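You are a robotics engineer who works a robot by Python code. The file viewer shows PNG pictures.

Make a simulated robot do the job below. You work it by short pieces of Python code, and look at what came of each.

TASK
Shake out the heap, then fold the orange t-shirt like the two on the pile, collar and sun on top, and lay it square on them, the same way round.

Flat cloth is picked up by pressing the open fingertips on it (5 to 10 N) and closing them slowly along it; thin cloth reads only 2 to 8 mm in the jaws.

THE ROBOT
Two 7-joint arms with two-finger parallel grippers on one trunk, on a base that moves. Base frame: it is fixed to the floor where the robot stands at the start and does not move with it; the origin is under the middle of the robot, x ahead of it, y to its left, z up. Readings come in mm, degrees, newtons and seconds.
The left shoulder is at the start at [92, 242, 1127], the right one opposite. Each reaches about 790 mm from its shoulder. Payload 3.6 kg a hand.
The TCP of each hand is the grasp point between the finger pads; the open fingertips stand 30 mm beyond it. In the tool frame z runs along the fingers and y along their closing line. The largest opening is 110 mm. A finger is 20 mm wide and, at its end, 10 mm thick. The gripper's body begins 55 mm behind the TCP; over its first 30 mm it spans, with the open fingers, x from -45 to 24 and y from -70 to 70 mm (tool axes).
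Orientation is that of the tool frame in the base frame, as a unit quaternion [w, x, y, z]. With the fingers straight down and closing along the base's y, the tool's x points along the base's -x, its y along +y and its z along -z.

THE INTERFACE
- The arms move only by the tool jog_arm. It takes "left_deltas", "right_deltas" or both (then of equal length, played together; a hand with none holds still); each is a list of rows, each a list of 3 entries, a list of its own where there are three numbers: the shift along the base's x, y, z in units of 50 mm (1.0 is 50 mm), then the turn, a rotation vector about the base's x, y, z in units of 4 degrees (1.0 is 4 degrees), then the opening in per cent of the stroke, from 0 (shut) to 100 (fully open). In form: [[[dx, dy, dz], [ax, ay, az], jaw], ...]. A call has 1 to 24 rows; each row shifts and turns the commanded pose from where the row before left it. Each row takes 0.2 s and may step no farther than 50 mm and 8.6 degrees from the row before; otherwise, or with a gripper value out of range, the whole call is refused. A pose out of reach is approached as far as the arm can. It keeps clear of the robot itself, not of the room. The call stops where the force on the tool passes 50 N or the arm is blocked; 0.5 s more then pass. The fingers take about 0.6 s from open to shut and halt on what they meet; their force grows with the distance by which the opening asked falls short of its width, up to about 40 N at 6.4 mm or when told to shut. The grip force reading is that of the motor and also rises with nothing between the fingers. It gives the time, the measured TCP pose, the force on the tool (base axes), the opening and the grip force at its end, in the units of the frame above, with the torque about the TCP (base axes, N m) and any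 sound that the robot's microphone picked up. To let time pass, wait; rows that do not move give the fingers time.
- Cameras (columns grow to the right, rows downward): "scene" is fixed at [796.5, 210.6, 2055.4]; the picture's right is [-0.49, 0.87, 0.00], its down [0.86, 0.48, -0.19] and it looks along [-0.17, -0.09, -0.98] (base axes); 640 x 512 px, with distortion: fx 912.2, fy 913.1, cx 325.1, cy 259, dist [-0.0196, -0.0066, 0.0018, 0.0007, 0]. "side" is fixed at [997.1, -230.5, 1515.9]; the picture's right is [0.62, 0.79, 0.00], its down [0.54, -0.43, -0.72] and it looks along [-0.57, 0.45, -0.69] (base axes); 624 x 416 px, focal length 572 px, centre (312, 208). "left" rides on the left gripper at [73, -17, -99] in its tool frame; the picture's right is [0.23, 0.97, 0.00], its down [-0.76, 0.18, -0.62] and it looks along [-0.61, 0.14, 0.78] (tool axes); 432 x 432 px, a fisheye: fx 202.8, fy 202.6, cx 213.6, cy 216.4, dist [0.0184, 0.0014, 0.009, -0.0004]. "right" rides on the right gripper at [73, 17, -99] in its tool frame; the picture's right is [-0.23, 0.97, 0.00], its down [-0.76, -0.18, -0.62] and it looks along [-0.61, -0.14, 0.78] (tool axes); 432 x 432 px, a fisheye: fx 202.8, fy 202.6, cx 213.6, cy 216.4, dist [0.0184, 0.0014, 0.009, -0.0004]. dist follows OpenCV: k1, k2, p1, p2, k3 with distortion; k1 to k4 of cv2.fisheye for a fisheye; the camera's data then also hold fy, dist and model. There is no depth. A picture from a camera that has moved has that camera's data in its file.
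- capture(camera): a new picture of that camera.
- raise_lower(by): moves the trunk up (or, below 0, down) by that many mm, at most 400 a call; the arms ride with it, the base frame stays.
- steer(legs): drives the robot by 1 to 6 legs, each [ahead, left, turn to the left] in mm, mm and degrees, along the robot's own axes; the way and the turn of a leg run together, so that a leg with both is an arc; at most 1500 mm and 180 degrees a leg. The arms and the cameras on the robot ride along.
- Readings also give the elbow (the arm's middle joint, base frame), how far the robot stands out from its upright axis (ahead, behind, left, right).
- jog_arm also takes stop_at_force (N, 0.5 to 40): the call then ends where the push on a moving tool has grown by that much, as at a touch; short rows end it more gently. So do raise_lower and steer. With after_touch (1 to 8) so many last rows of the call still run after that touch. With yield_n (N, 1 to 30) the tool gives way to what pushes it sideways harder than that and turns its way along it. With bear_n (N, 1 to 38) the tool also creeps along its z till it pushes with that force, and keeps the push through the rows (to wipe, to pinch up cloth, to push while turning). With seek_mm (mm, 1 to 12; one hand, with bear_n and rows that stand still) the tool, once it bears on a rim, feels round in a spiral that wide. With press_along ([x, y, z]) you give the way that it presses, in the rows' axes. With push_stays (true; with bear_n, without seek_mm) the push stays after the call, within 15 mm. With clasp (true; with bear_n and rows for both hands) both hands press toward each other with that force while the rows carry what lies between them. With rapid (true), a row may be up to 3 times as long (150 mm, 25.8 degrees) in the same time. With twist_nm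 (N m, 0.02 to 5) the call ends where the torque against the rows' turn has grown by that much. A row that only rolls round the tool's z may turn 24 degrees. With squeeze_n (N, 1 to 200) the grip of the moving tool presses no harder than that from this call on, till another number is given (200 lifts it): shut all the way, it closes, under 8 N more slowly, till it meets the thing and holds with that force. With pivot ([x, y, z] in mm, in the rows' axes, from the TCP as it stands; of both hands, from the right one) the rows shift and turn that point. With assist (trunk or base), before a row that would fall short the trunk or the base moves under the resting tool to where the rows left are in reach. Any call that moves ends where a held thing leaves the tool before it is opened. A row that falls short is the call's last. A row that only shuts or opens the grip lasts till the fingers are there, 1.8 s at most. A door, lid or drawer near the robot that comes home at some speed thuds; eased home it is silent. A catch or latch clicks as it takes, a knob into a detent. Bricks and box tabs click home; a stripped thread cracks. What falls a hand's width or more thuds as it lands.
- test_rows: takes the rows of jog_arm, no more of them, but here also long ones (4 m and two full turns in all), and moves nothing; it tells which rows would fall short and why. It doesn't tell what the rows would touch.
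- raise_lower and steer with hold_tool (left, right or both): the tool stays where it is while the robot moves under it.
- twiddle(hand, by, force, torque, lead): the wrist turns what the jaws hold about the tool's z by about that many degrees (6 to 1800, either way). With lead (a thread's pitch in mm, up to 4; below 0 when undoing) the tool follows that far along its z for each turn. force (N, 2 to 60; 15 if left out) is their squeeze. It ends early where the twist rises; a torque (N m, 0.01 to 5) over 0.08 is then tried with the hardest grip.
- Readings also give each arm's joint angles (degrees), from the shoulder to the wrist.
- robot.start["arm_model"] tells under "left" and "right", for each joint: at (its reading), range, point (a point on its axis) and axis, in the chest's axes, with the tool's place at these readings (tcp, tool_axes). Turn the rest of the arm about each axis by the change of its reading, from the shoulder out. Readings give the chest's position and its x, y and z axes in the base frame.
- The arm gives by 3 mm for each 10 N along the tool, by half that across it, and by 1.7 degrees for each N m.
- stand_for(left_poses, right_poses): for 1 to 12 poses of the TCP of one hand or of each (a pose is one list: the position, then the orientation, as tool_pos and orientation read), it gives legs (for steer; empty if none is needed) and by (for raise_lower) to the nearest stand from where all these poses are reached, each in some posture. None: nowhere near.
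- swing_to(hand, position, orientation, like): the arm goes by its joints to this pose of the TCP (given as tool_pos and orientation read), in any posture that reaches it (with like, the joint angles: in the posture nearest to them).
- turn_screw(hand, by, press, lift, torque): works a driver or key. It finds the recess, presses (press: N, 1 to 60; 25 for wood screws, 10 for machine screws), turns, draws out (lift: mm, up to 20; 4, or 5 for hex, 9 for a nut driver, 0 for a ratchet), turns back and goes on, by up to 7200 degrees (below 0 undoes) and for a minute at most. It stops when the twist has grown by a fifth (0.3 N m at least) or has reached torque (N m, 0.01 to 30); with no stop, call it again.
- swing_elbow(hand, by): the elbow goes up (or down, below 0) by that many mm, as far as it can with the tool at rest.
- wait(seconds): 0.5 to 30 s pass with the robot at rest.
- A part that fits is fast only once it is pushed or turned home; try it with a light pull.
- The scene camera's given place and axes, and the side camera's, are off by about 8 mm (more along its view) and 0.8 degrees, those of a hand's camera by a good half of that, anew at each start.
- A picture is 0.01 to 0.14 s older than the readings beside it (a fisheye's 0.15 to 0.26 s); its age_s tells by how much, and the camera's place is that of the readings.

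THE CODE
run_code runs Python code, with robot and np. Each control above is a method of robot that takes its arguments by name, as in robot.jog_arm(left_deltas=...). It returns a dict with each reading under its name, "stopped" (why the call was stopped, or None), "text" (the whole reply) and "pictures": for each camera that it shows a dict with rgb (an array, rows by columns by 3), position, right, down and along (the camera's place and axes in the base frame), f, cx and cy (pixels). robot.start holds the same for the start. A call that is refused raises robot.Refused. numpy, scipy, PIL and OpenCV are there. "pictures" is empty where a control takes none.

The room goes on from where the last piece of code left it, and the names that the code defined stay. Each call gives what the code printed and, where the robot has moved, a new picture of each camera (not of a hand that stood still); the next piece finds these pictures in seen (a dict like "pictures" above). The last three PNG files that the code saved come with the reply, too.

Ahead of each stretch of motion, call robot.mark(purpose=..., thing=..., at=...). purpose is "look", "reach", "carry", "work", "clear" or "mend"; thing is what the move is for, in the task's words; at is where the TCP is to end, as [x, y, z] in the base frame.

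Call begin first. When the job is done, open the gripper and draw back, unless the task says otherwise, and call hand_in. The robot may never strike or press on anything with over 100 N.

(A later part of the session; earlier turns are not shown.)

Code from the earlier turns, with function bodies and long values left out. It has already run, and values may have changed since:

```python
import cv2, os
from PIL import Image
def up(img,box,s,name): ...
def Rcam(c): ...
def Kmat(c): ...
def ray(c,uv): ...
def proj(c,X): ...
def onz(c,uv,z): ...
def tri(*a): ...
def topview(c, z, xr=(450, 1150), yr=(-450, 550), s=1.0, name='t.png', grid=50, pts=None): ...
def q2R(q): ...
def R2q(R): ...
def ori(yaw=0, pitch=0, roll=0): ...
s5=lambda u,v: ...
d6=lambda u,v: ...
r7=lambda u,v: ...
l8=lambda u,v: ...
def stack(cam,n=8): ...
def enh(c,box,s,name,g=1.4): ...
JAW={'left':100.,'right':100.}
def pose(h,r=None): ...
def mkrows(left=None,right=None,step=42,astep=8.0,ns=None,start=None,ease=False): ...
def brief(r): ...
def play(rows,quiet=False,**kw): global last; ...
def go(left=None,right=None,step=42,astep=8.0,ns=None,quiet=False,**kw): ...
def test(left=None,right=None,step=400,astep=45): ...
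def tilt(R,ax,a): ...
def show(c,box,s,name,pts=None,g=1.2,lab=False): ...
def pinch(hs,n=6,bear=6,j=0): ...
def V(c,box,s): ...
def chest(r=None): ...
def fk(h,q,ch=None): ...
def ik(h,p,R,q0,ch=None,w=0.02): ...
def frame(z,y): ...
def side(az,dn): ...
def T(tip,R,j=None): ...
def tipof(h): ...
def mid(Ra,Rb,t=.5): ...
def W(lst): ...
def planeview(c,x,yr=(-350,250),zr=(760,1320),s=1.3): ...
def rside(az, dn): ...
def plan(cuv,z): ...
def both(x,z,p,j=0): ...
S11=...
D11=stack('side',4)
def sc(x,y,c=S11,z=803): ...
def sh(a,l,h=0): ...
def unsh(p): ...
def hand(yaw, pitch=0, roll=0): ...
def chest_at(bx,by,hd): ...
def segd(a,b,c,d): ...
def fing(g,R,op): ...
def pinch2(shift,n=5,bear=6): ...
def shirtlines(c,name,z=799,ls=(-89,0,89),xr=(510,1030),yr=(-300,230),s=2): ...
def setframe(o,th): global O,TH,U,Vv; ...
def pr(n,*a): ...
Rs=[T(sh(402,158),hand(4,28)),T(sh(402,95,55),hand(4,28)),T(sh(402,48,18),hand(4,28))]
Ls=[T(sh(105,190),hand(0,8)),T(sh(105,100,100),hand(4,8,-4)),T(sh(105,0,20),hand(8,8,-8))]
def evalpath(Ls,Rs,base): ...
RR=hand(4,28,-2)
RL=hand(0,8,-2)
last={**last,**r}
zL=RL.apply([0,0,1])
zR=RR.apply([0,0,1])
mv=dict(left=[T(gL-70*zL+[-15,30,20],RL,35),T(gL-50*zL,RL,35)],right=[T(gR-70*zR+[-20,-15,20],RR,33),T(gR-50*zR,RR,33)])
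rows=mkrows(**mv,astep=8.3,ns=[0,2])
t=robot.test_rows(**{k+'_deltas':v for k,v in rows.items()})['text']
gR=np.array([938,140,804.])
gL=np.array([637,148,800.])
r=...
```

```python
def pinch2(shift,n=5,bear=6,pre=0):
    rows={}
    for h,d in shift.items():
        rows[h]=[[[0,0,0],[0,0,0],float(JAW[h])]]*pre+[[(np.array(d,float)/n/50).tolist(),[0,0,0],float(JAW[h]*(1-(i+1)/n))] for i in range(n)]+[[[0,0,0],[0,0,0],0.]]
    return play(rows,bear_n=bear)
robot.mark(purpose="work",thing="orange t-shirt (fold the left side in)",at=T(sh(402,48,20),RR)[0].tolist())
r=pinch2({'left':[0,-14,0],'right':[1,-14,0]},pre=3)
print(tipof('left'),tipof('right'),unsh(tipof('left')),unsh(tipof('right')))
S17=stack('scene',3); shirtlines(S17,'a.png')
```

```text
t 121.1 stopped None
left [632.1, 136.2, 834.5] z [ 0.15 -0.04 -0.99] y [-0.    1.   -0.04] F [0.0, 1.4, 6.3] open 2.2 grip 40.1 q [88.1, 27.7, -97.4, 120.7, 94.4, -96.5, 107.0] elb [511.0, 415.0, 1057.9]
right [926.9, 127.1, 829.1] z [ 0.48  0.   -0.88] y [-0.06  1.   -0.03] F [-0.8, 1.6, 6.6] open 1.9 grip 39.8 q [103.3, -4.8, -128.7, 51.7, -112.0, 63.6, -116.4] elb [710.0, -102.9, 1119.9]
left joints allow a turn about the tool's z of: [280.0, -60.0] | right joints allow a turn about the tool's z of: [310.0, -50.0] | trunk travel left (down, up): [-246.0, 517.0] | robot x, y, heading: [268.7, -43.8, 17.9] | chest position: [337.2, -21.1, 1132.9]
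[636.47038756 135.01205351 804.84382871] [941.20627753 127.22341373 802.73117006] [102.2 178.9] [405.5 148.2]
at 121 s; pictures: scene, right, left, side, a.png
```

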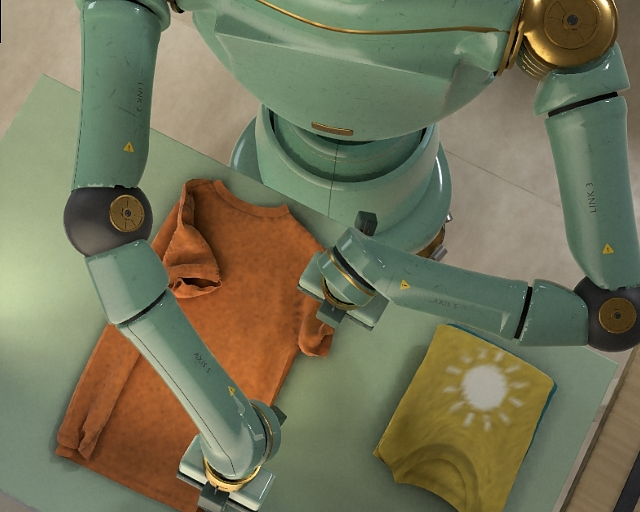

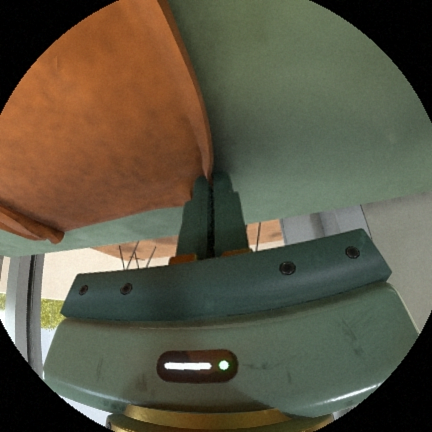

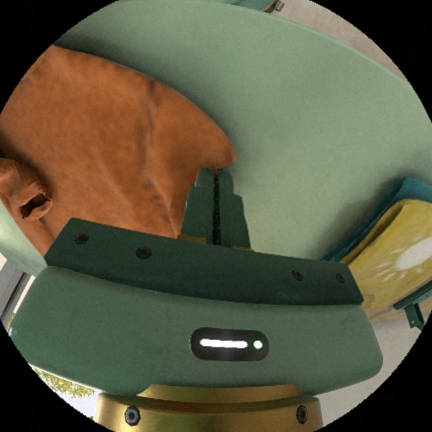

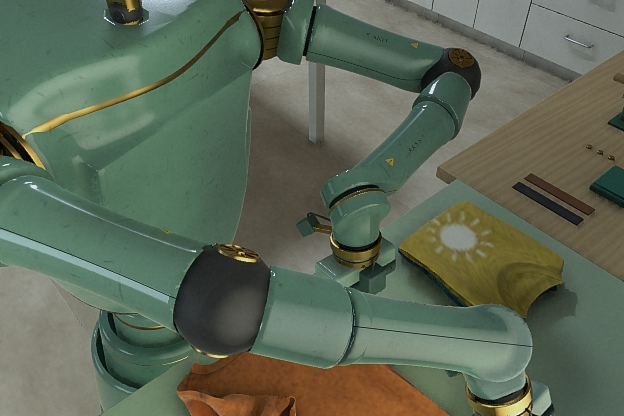

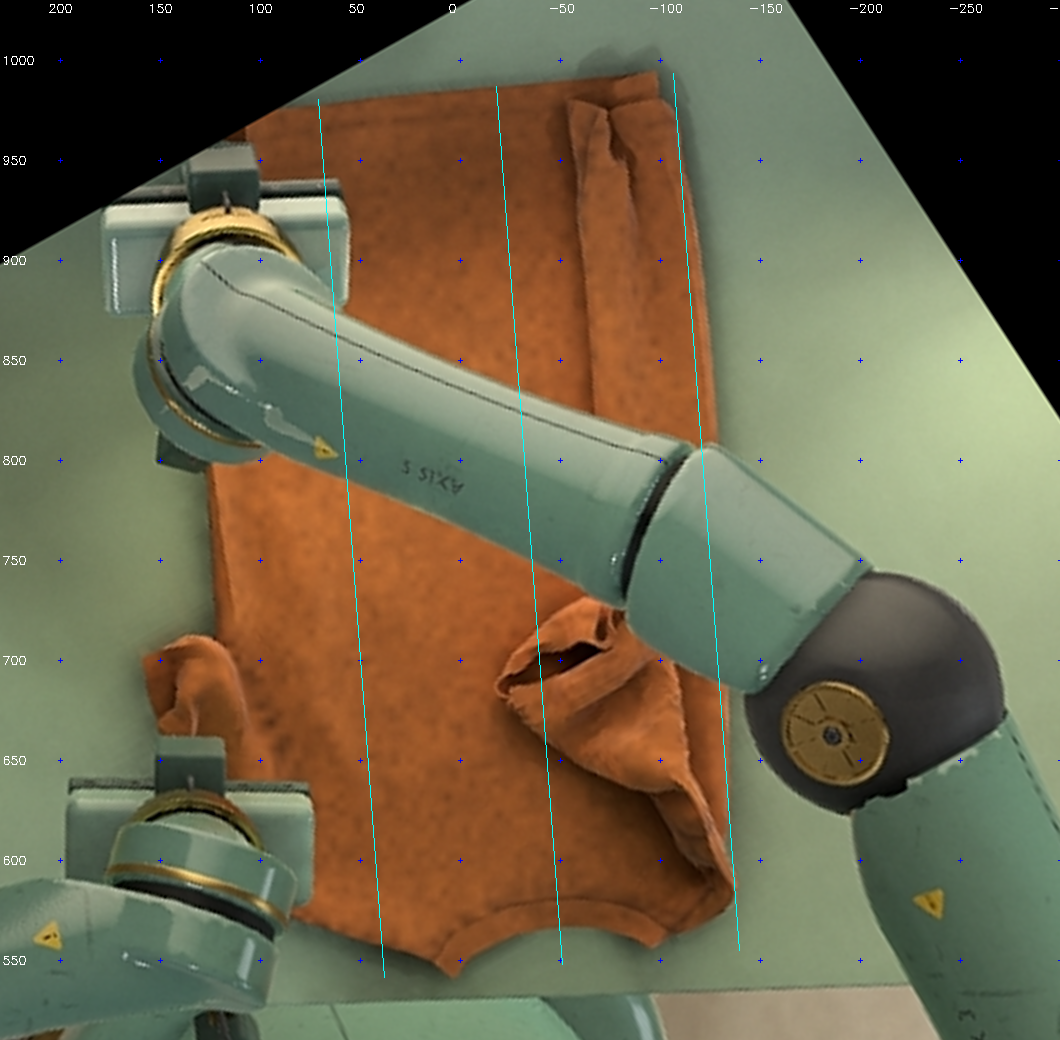

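```python
setframe((549,-47),4.2)
aL=unsh(tipof('left'))[0];aR=unsh(tipof('right'))[0];print(unsh(tipof('left')),unsh(tipof('right')))
Rp=[(141,20),(130,37),(108,52),(78,56),(55,42),(42,22)]
Lp=[(175,24,0,8,-2),(163,54,0,8,-2),(125,86,3,8,-3),(65,92,6,8,-4),(20,60,8,8,-5),(-6,28,8,8,-5)]
mv=dict(right=[T(sh(aR+1,l,h),hand(4,28,0),0) for l,h in Rp],left=[T(sh(aL-1,l,h),hand(y,p,ro),0) for l,h,y,p,ro in Lp])
rows=mkrows(**mv,step=22,astep=7);print(len(rows['left']))
t=robot.test_rows(**{k+'_deltas':v for k,v in rows.items()})['text'];print(t)
if t.startswith('every'):
    robot.mark(purpose="work",thing="orange t-shirt (fold the left side in)",at=mv['right'][-1][0].tolist())
    play(rows)
    S18=stack('scene',3); shirtlines(S18,'a.png')
```

```text
[100.6 175.1] [403.9 145. ]
14
every row is in reach
t 124.3 stopped None
left [644.7, -44.3, 854.9] z [ 0.15 -0.06 -0.99] y [-0.12  0.99 -0.08] F [-0.2, 0.1, -0.1] open 1.9 grip 40.1 q [93.5, -5.5, -99.2, 101.5, 100.8, -95.6, 127.5] elb [588.0, 253.2, 1080.2]
right [935.8, 21.9, 844.6] z [ 0.47  0.03 -0.88] y [-0.06  1.   -0.  ] F [-0.2, -0.1, 0.3] open 1.9 grip 39.7 q [110.5, 15.9, -128.1, 77.6, -121.1, 60.6, -109.0] elb [741.0, -210.8, 1157.9]
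left joints allow a turn about the tool's z of: [300.0, -50.0] | right joints allow a turn about the tool's z of: [310.0, -70.0] | trunk travel left (down, up): [-246.0, 517.0] | robot x, y, heading: [268.7, -43.9, 17.9] | chest position: [338.4, -21.2, 1132.3]
at 124 s; pictures: scene, right, left, side, a.png
```

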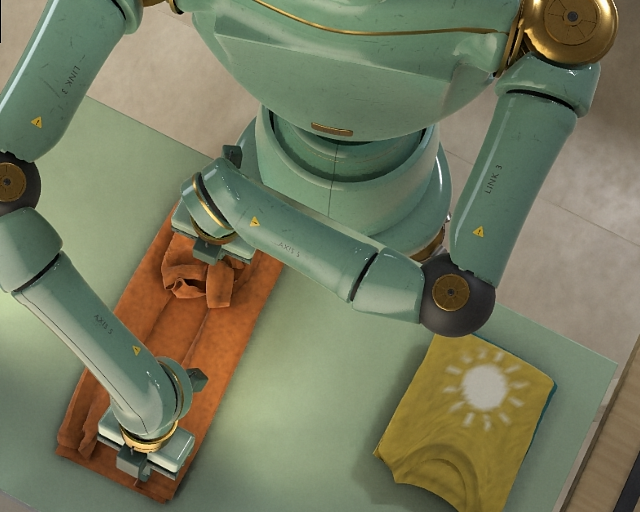

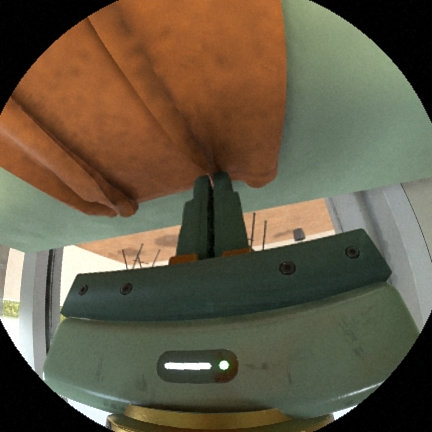

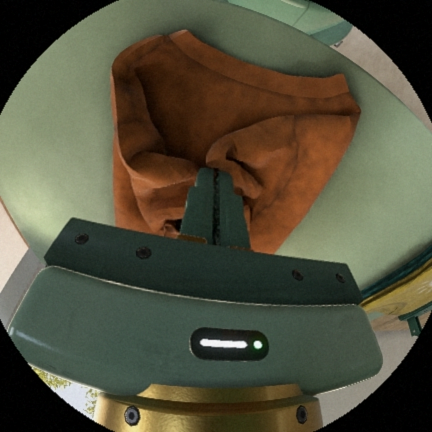

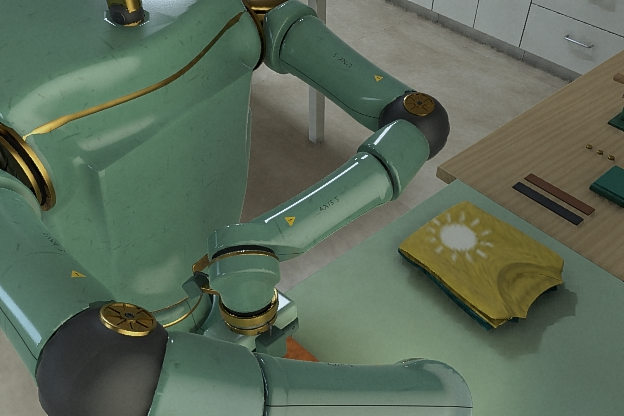

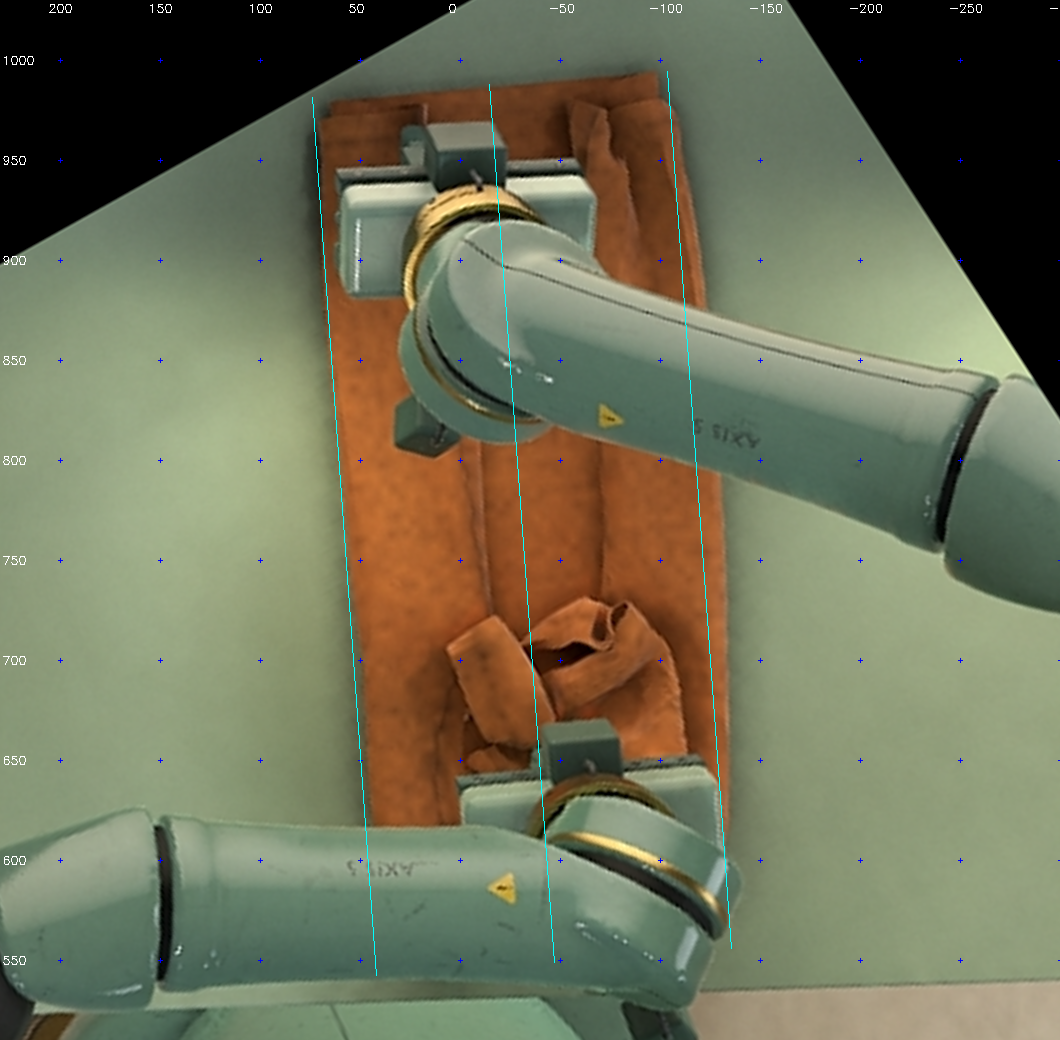

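```python
L18=stack('left',3)
shirtlines(L18,'a.png',z=806,xr=(520,720),yr=(-170,90),s=4)
```

```text
at 124 s; pictures: a.png
```

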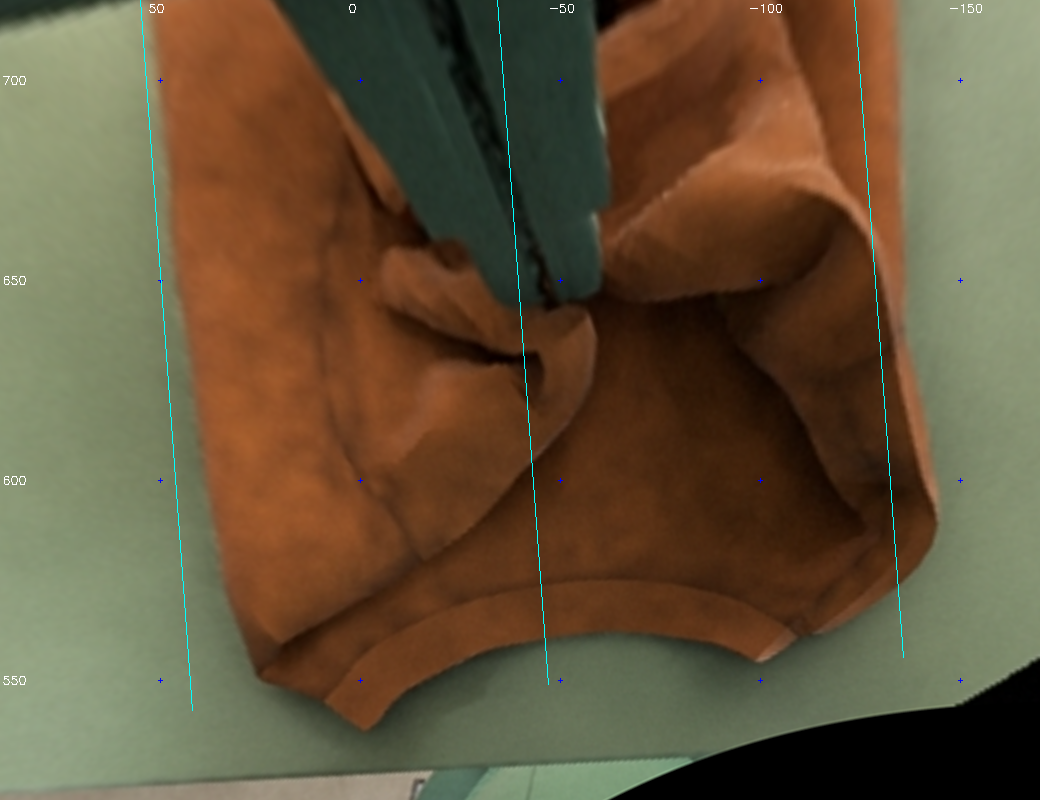

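```python
RLe=hand(8,8,-5);RRe=hand(4,28,0)
mv=dict(left=[T(sh(aL-1,-3,22),RLe,0),T(sh(aL-1,-7,22),RLe,25),T(sh(aL-1,-7,22),RLe,30),T(sh(aL-3,-3,75),RLe,35),T((635,60,910),hand(-15,5,0),35),T((620,150,920),hand(-40,0,0),35)],
        right=[T(sh(aR+1,41,16),RRe,0),T(sh(aR+1,37,16),RRe,22),T(sh(aR+1,37,16),RRe,24),T(sh(aR-20,30,70),RRe,30),T((820,-100,920),hand(-15,15,0),35),T((720,-170,920),hand(-40,5,0),35)])
rows=mkrows(**mv,step=40,astep=7,ns=[1,2,1,2,0,0]);print(len(rows['left']))
t=robot.test_rows(**{k+'_deltas':v for k,v in rows.items()})['text'];print(t)
if t.startswith('every'):
    robot.mark(purpose="clear",thing="orange t-shirt",at=mv['left'][-1][0].tolist())
    play(rows)
    S19=stack('scene',5); shirtlines(S19,'a.png')
```

```text
14
every row is in reach
t 127.6 stopped None
left [619.9, 150.6, 950.1] z [ 0. -0. -1.] y [ 0.64  0.77 -0.  ] F [-0.1, -0.1, -0.1] open 38.9 grip 0.0 q [100.1, 28.5, -86.2, 121.6, 128.1, -113.9, 72.6] elb [516.0, 421.1, 1124.0]
right [718.1, -167.7, 949.5] z [ 0.06 -0.06 -1.  ] y [ 0.64  0.76 -0.  ] F [0.0, -0.2, -0.3] open 38.9 grip 0.0 q [135.9, 57.5, -126.9, 134.2, -112.6, 90.5, -77.9] elb [664.9, -432.0, 1220.0]
left joints allow a turn about the tool's z of: [270.0, -160.0] | right joints allow a turn about the tool's z of: [260.0, -100.0] | trunk travel left (down, up): [-246.0, 517.0] | robot x, y, heading: [268.7, -43.9, 17.9] | chest position: [338.1, -21.4, 1132.7]
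at 128 s; pictures: scene, right, left, side, a.png
```

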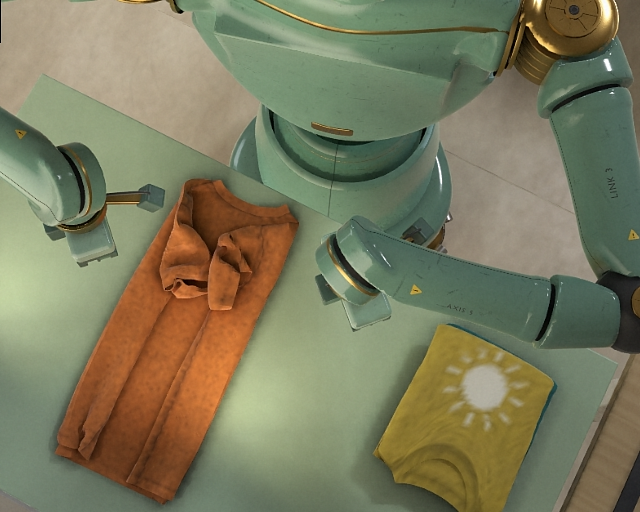

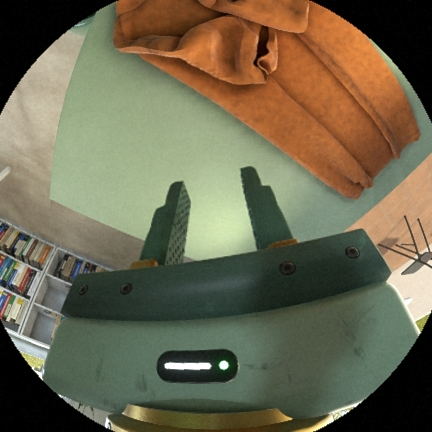

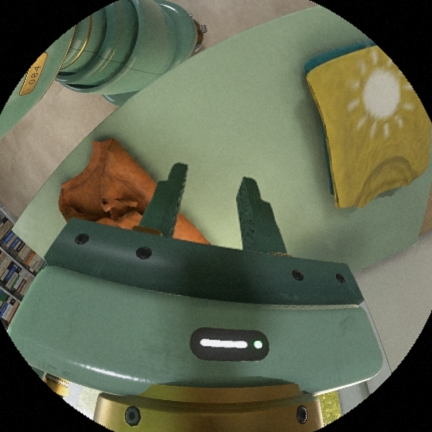

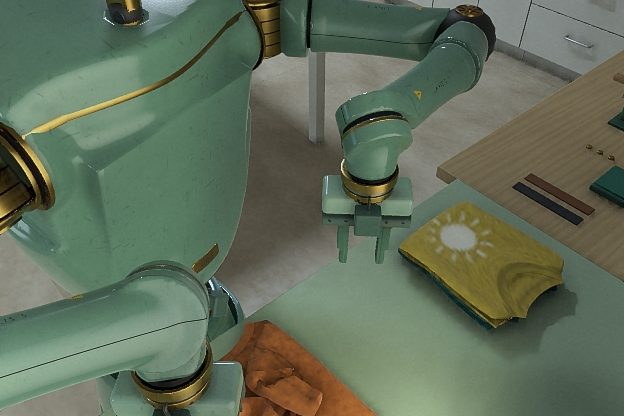

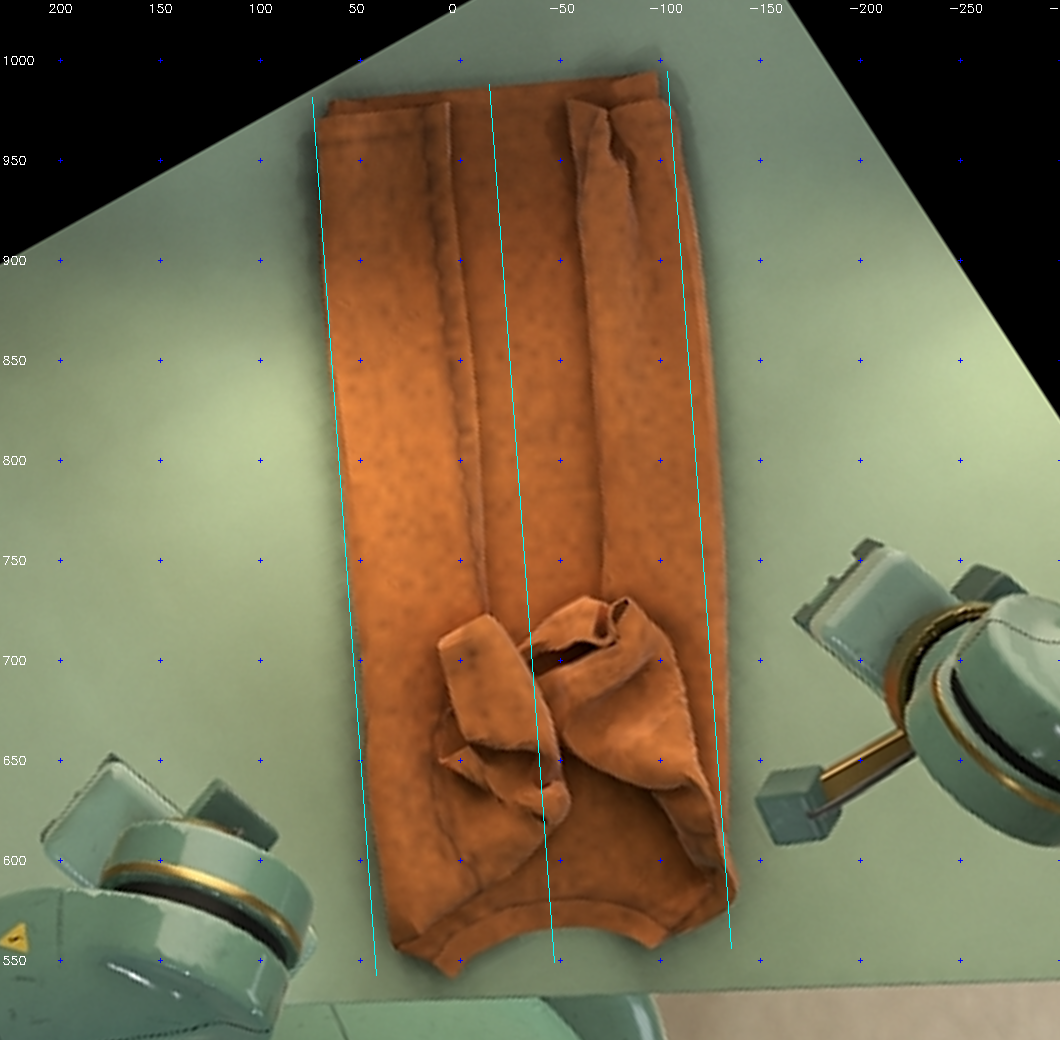

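```python
R19=stack('right',4);L19=stack('left',4);D19=stack('side',4)
show(S19,(150,165,310,320),7,'a.png',g=1.3)
a=cv2.resize(L19['rgb'][130:245,50:175],None,fx=7,fy=7,interpolation=cv2.INTER_CUBIC);b=cv2.resize(D19['rgb'][301:416,215:345],None,fx=7,fy=7,interpolation=cv2.INTER_CUBIC)
Image.fromarray(np.clip(np.hstack([a,b])*1.6,0,255).astype(np.uint8)).save('b.png')
show(R19,(105,0,325,100),7,'c.png',g=1.3)
```

```text
at 128 s; pictures: a.png, b.png, c.png
```

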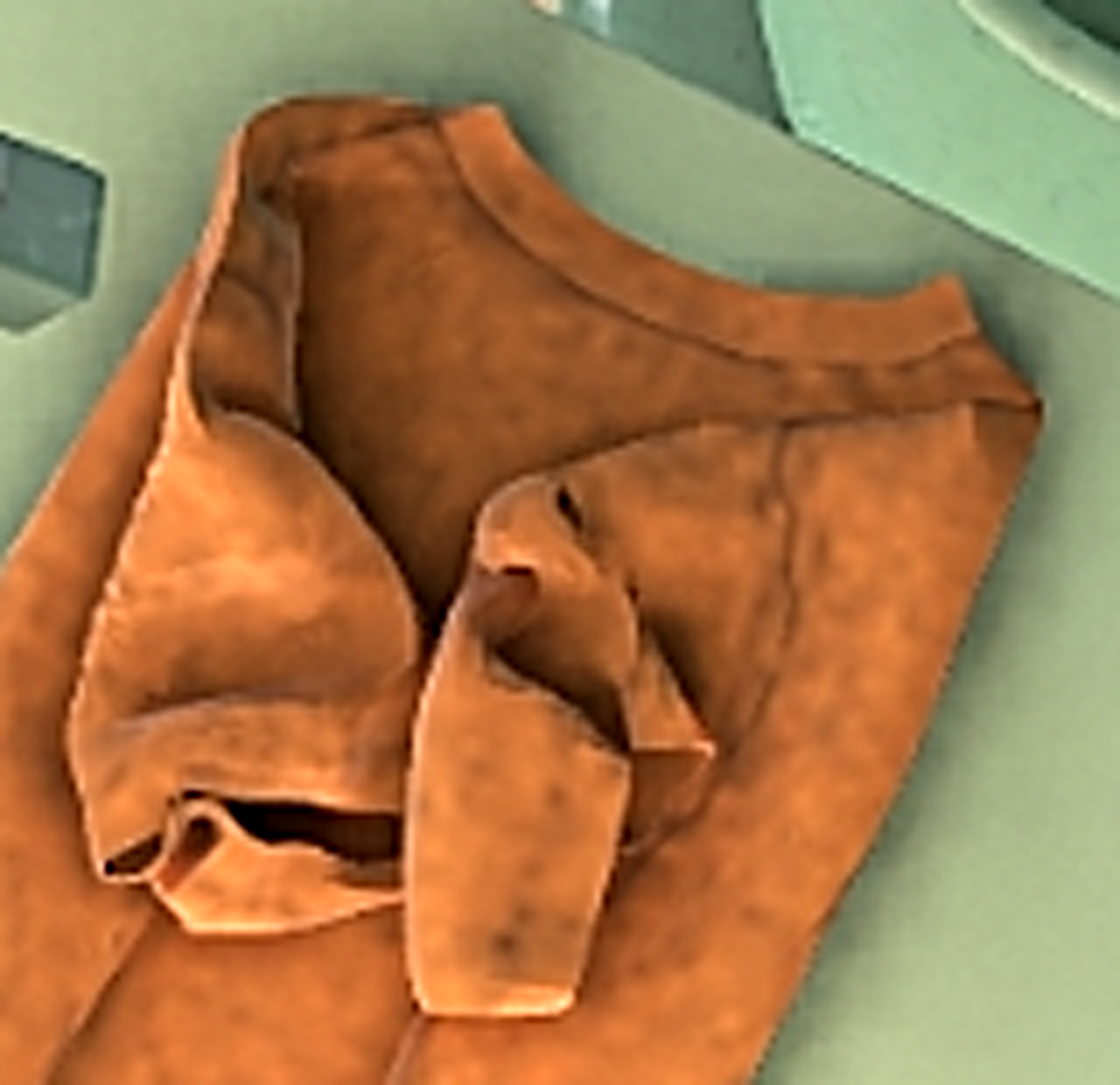

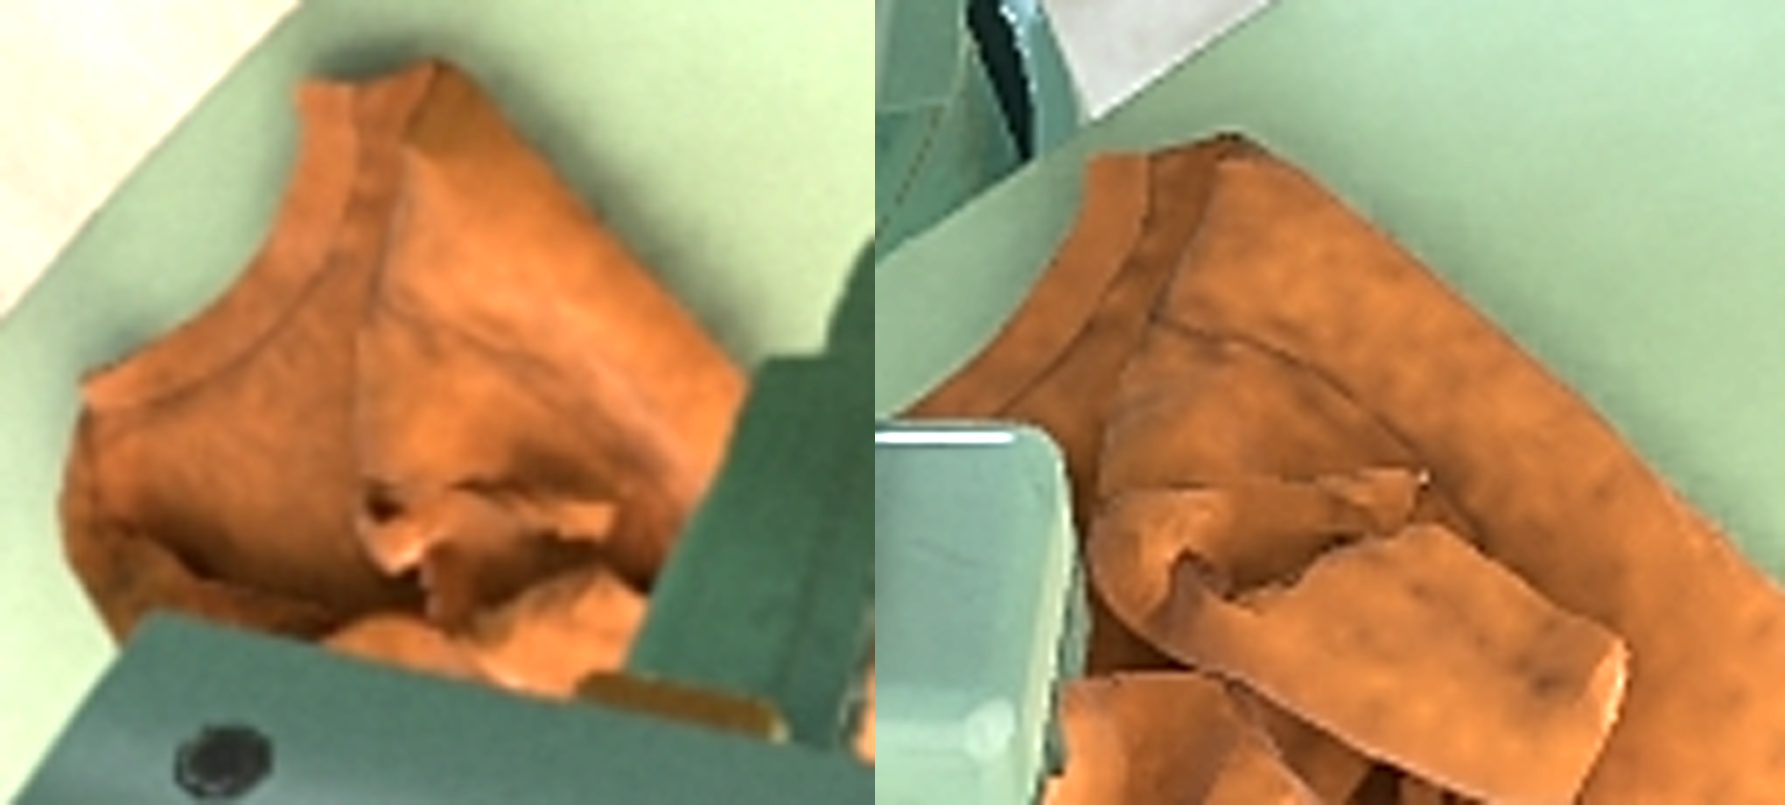

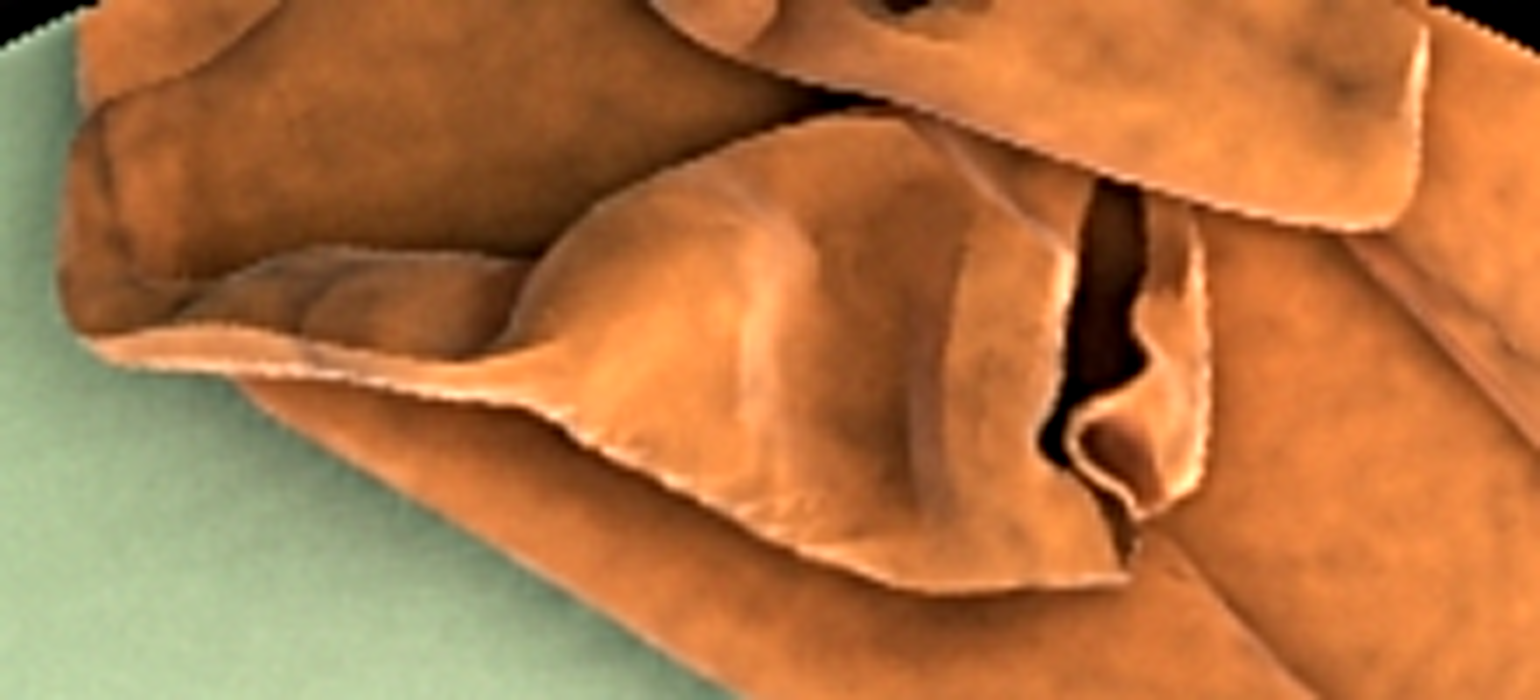

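```python
s_=V(S19,(150,165),7);r_=V(R19,(105,0),7);l_=V(L19,(50,130),7);d_=V(D19,(215,301),7)
pr('mark',s_(205,275),r_(305,348))
pr('ridge end',s_(180,420),r_(540,395))
pr('corner',s_(255,112),r_(75,335),l_(60,520))
pr('outer cuff',s_(105,872),r_(1128,578))
pr('L cuff top',s_(712,748),l_(612,515),d_(1425-875,478))
pr('L roll',s_(478,555),l_(385,565),d_(1140-875,615))
pr('L low corner',s_(572,1000),d_(1622-875,645))
pr('L corner',s_(1042,408),l_(440,60),d_(1230-875,133))
pr('L T',s_(785,425),l_(380,295),d_(1155-875,318))
pr('L collar',s_(955,275),l_(298,80),d_(1088-875,158))
pr('R collar',s_(495,107),l_(78,385))
```

```text
mark [ 618.3 -119.3  845.2] [4.4, 4.4] [ 63.8 -77.2]
ridge end [ 643.1 -113.3  816.7] [2.7, 2.7] [ 89. -73.]
corner [ 575.7 -137.9  806. ] [6.5, 6.1, 1.5] [ 20.  -92.6]
outer cuff [729.7 -82.  801.9] [0.9, 0.9] [177.7 -48.1]
L cuff top [649.3   8.7 807.2] [2.5, 2.3, 0.7] [104.1  48.2]
L roll [636.4 -52.6 804.9] [3.6, 5.3, 1.9] [ 86.8 -12. ]
L low corner [707.3  13.3 817.8] [1.1, 1.1] [162.3  48.5]
L corner [551.4  30.8 792.1] [3.9, 1.6, 2.5] [ 8.1 77.4]
L T [582.7 -11.  799. ] [2.2, 1.3, 1.0] [36.2 33.4]
L collar [536.8   2.1 793.3] [3.1, 2.3, 0.9] [-8.6 49.9]
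R collar [554.9 -94.6 805.4] [2.4, 2.4] [  2.4 -47.9]
at 128 s; pictures: none, as the robot has not moved
```

```python
print('label (base x=233)',tri((S11,(316,97)),(D11,(172,262))))
print('column front',onz(S11,[(330,210),(325,157)],450),onz(S11,[(325,157)],650))
for x,p in ((955,0),(955,10),(955,20)):
    print(x,p,robot.stand_for(left_poses=[[x,55,845]+R2q(ori(-86,p))],right_poses=[[x,-90,845]+R2q(ori(-86,p))])['text'])
Ls=[T(sh(20,68),ori(-86,4)),T(sh(120,68,170),ori(-86,4))];Rs=[T(sh(25,-72),ori(-86,4)),T(sh(120,-72,170),ori(-86,4))]
for base in [(228,-45,4),(245,-45,4)]:
    print(base);evalpath(Ls,Rs,base)
Ls=[T(sh(220,68,190),ori(-86,4)),T(sh(405,68,25),ori(-86,5))];Rs=[T(sh(220,-72,190),ori(-86,4)),T(sh(405,-72,25),ori(-86,5))]
for base in [(310,-38,4),(330,-38,4)]:
    print(base);evalpath(Ls,Rs,base)
```

```text
label (base x=233) (array([387.1, -34.2, 823.4]), [2.2, 2.2])
column front [[441.18336256  21.9739344  450.        ]
 [358.3316357  -34.77632663 450.        ]] [[412.91845074  -4.20745574 650.        ]]
955 0 legs: [[150.0, 75.0, 0.0], [0.0, 0.0, -30.0]]
by: 0.0
955 10 legs: [[150.0, 75.0, 0.0], [0.0, 0.0, -30.0]]
by: 0.0
955 20 legs: [[75.0, -75.0, 0.0], [0.0, 0.0, -15.0]]
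by: 0.0
(228, -45, 4)
   [([86, 21, -99, 126, 99, -106, 51], 0.0), ([102, 27, -116, 132, -136, 86, -7], 0.0)] gap 138
   [([114, 22, -93, 110, 131, -105, 31], 0.0), ([120, 31, -99, 116, -111, 100, -37], 0.0)] gap 139
(245, -45, 4)
   [([86, 20, -100, 129, 99, -107, 54], 0.0), ([103, 26, -117, 134, -137, 86, -3], 0.0)] gap 137
   [([115, 22, -93, 114, 131, -104, 34], 0.0), ([120, 31, -99, 119, -111, 100, -34], 0.0)] gap 135
(310, -38, 4)
   [([116, 21, -92, 105, 134, -108, 28], 0.0), ([122, 30, -99, 111, -109, 103, -42], 0.0)] gap 139
   [([87, 2, -78, 47, 100, -102, -14], 0.0), ([98, 11, -103, 56, -114, 88, -70], 0.0)] gap 141
(330, -38, 4)
   [([117, 22, -93, 110, 135, -106, 31], 0.0), ([122, 31, -98, 116, -109, 103, -39], 0.0)] gap 141
   [([87, 6, -80, 57, 102, -104, -8], 0.0), ([99, 14, -104, 64, -115, 87, -64], 0.0)] gap 139
at 128 s; pictures: scene, side
```

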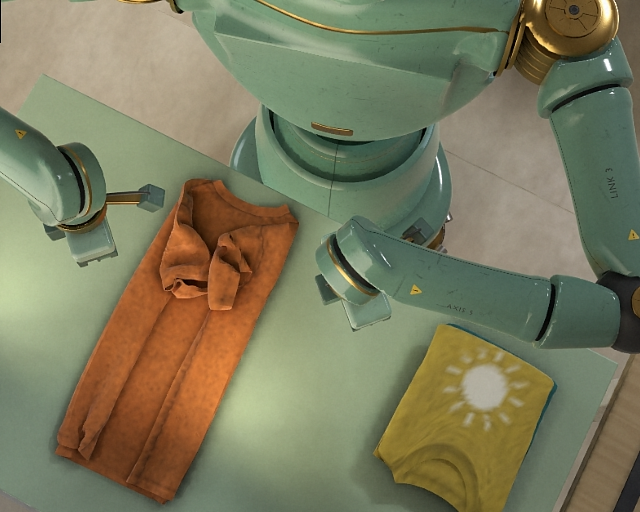

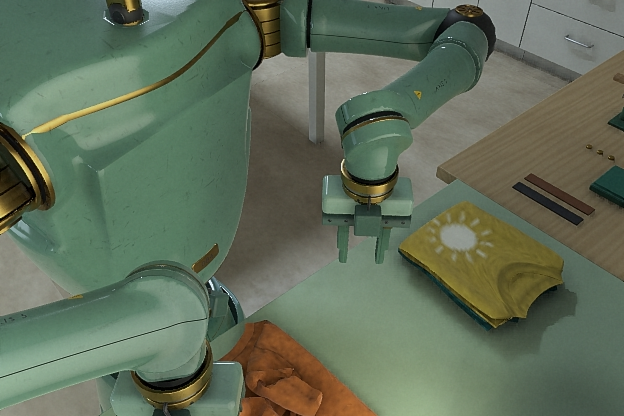

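```python
gR=np.array([632,-114,815.]);RR=hand(18,0,0)
robot.mark(purpose="mend",thing="orange t-shirt (lay the standing right shoulder flat)",at=T(gR,RR)[0].tolist())
r=robot.steer(legs=[[-23,5,-14]]); last={**last,**r}; brief(r)
mv=dict(left=[T((590,130,905),ori(-86,4,-12),40)],right=[T(gR+[0,-4,62],RR,28)])
rows=mkrows(**mv,astep=8.3)
t=robot.test_rows(**{k+'_deltas':v for k,v in rows.items()})['text'];print(t)
if t.startswith('every'):
    play(rows)
    R20=stack('right',3);L20=stack('left',3)
    show(R20,(140,60,340,240),5,'a.png',fing(gR,RR,30),g=1.4)
```

```text
t 129.1 stopped None
left [633.0, 59.3, 950.3] z [ 0. -0. -1.] y [0.81 0.59 0.  ] F [-0.2, -0.2, -0.2] open 38.9 grip 0.2 q [100.2, 28.4, -86.3, 121.6, 128.1, -113.9, 72.9] elb [599.0, 347.2, 1123.9]
right [651.2, -272.6, 950.1] z [ 0.05 -0.07 -1.  ] y [ 0.81  0.59 -0.  ] F [-0.2, -0.2, 0.1] open 38.9 grip 0.1 q [135.9, 57.5, -126.9, 134.1, -112.4, 90.6, -78.1] elb [535.9, -516.1, 1219.9]
trunk travel left (down, up): [-246.0, 517.0] | robot x, y, heading: [249.0, -42.5, 4.0] | chest position: [318.0, -38.5, 1132.6]
every row is in reach
t 131.8 stopped None
left [588.4, 136.6, 934.1] z [ 0.07 -0.21 -0.98] y [1.   0.08 0.05] F [0.0, -0.3, -0.2] open 45.1 grip 0.1 q [82.1, 53.4, -71.1, 141.0, 117.0, -107.2, 29.4] elb [503.1, 451.9, 1068.0]
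right [632.2, -117.4, 906.8] z [-0.  0. -1.] y [-0.3   0.95  0.  ] F [-0.3, -0.1, 0.1] open 30.0 grip 0.0 q [122.5, 27.5, -118.6, 126.5, -106.4, 76.0, -122.0] elb [635.9, -380.2, 1219.0]
left joints allow a turn about the tool's z of: [230.0, -150.0] | right joints allow a turn about the tool's z of: [330.0, -50.0] | trunk travel left (down, up): [-246.0, 517.0] | robot x, y, heading: [249.0, -42.4, 4.0] | chest position: [318.3, -38.1, 1132.5]
at 132 s; pictures: scene, right, left, side, a.png
```

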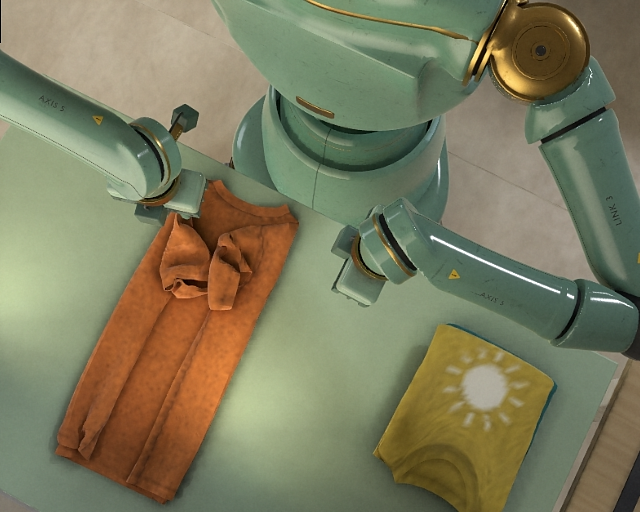

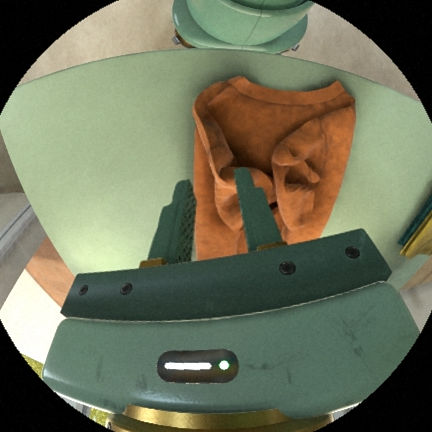

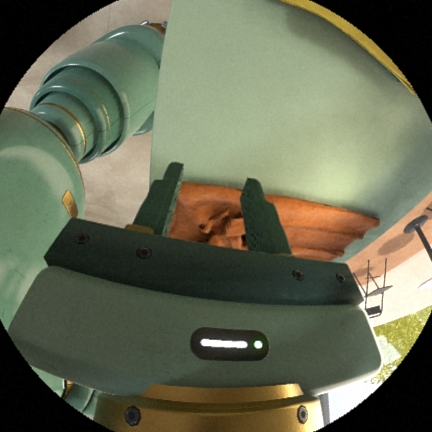

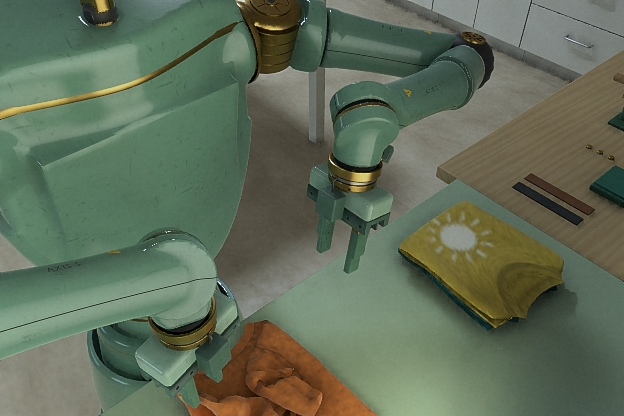

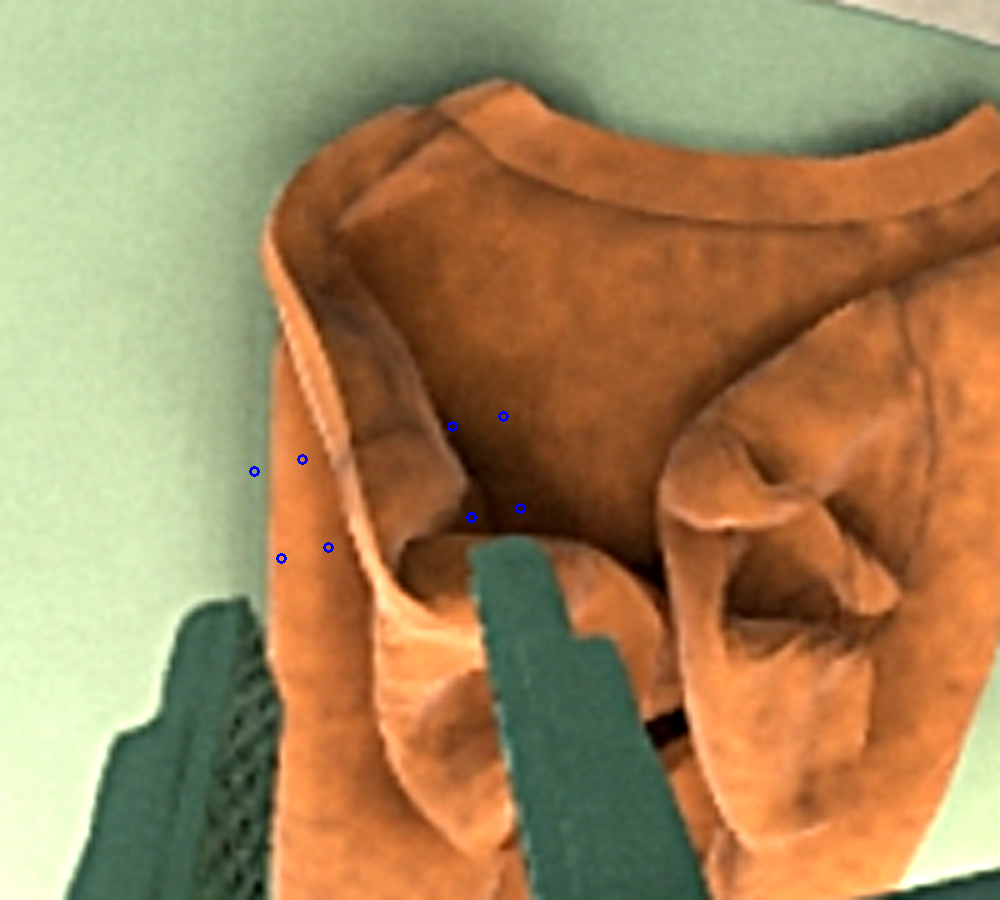

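```python
r2=V(R20,(140,60),5)
pr('mark',r_(305,348),r2(342,460))
pr('ridge end',r_(540,395),r2(385,595))
pr('corner',r_(70,325),r2(268,235))
pr('inner T',r_(345,275),r2(410,432))
pr('collar base',r_(95,110),r2(438,108))
pr('mark3',r_(305,348),r2(342,460),s_(205,275))
pr('L collar',r2(990,103),s_(955,275))
pr('L roll',r2(700,525),s_(478,555))
pr('L cufftop',r2(895,600),s_(712,748))
```

```text
mark [ 615.  -122.7  846.6] [1.0, 1.0] [ 60.3 -80.3]
ridge end [ 643.1 -113.1  839.9] [1.0, 1.0] [ 89.  -72.8]
corner [ 580.1 -136.8  834.5] [1.7, 1.7] [ 24.4 -91.8]
inner T [ 612.  -112.   838.3] [0.5, 0.5] [ 58.1 -69.4]
collar base [ 556.9 -109.8  811.1] [1.9, 1.9] [  3.3 -63.2]
mark3 [ 617.3 -121.5  839.2] [4.3, 2.2, 4.9] [ 62.7 -79.3]
L collar [535.7   3.5 794.8] [4.5, 4.5] [-9.6 51.3]
L roll [637.5 -47.5 808.3] [2.6, 2.6] [88.2 -7. ]
L cufftop [649.5  10.9 804. ] [0.6, 0.6] [104.5  50.4]
at 132 s; pictures: none, as the robot has not moved
```

```python
gR=np.array([627,-118,826.]);RR=hand(18,0,0);Re=hand(-5,0,-25)
print(Re.apply([0,0,1]))
m1=dict(right=[T(gR+[0,0,22],RR,28),T(gR,RR,28),T(gR,RR,0),T(gR,RR,0)])
m2=dict(right=[T(sh(71,-55,32),hand(6,0,-14),0),T(sh(69,-34,16),Re,0)])
t=robot.test_rows(right_deltas=mkrows(right=m1['right']+m2['right'])['right'])['text'];print(t)
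if t.startswith('every'):
    robot.mark(purpose="mend",thing="orange t-shirt (lay the standing right shoulder flat)",at=m2['right'][-1][0].tolist())
    r=go(**m1,step=20,ns=[0,2,2,1])
    if r['right_opening']>1: go(**m2,step=14,astep=6)
```

```text
[-0.03683361 -0.42101007 -0.90630779]
every row is in reach
t 134.1 stopped None
left [588.4, 136.6, 934.1] z [ 0.07 -0.21 -0.98] y [1.   0.08 0.05] F [-0.1, -0.3, -0.1] open 45.1 grip 0.0 q [80.4, 53.0, -69.4, 141.0, 117.4, -108.7, 30.0] elb [503.0, 450.1, 1063.0]
right [626.7, -118.0, 856.1] z [ 0. -0. -1.] y [-0.31  0.95 -0.  ] F [-0.1, -0.3, 0.2] open 2.2 grip 40.0 q [117.0, 24.8, -123.6, 125.8, -113.9, 71.0, -116.0] elb [648.0, -366.0, 1192.1]
right joints allow a turn about the tool's z of: [330.0, -60.0] | trunk travel left (down, up): [-246.0, 517.0] | robot x, y, heading: [249.0, -42.4, 4.0] | chest position: [318.2, -38.1, 1132.8]
t 136.0 stopped None
left [588.4, 136.4, 934.2] z [ 0.07 -0.21 -0.98] y [1.   0.08 0.06] F [-0.5, -0.2, -0.3] open 45.1 grip 0.0 q [80.5, 53.0, -69.4, 141.0, 117.4, -108.7, 30.0] elb [503.0, 450.1, 1063.0]
right [621.2, -63.6, 842.1] z [-0.04 -0.42 -0.91] y [ 0.08  0.9  -0.42] F [-0.3, -0.6, 0.6] open 2.2 grip 39.9 q [114.1, -2.4, -123.7, 103.5, -103.8, 93.2, -102.0] elb [657.0, -219.0, 1181.1]
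right joints allow a turn about the tool's z of: [300.0, -70.0] | trunk travel left (down, up): [-246.0, 517.0] | robot x, y, heading: [249.0, -42.4, 4.0] | chest position: [318.2, -38.2, 1132.8]
at 136 s; pictures: scene, right, side
```

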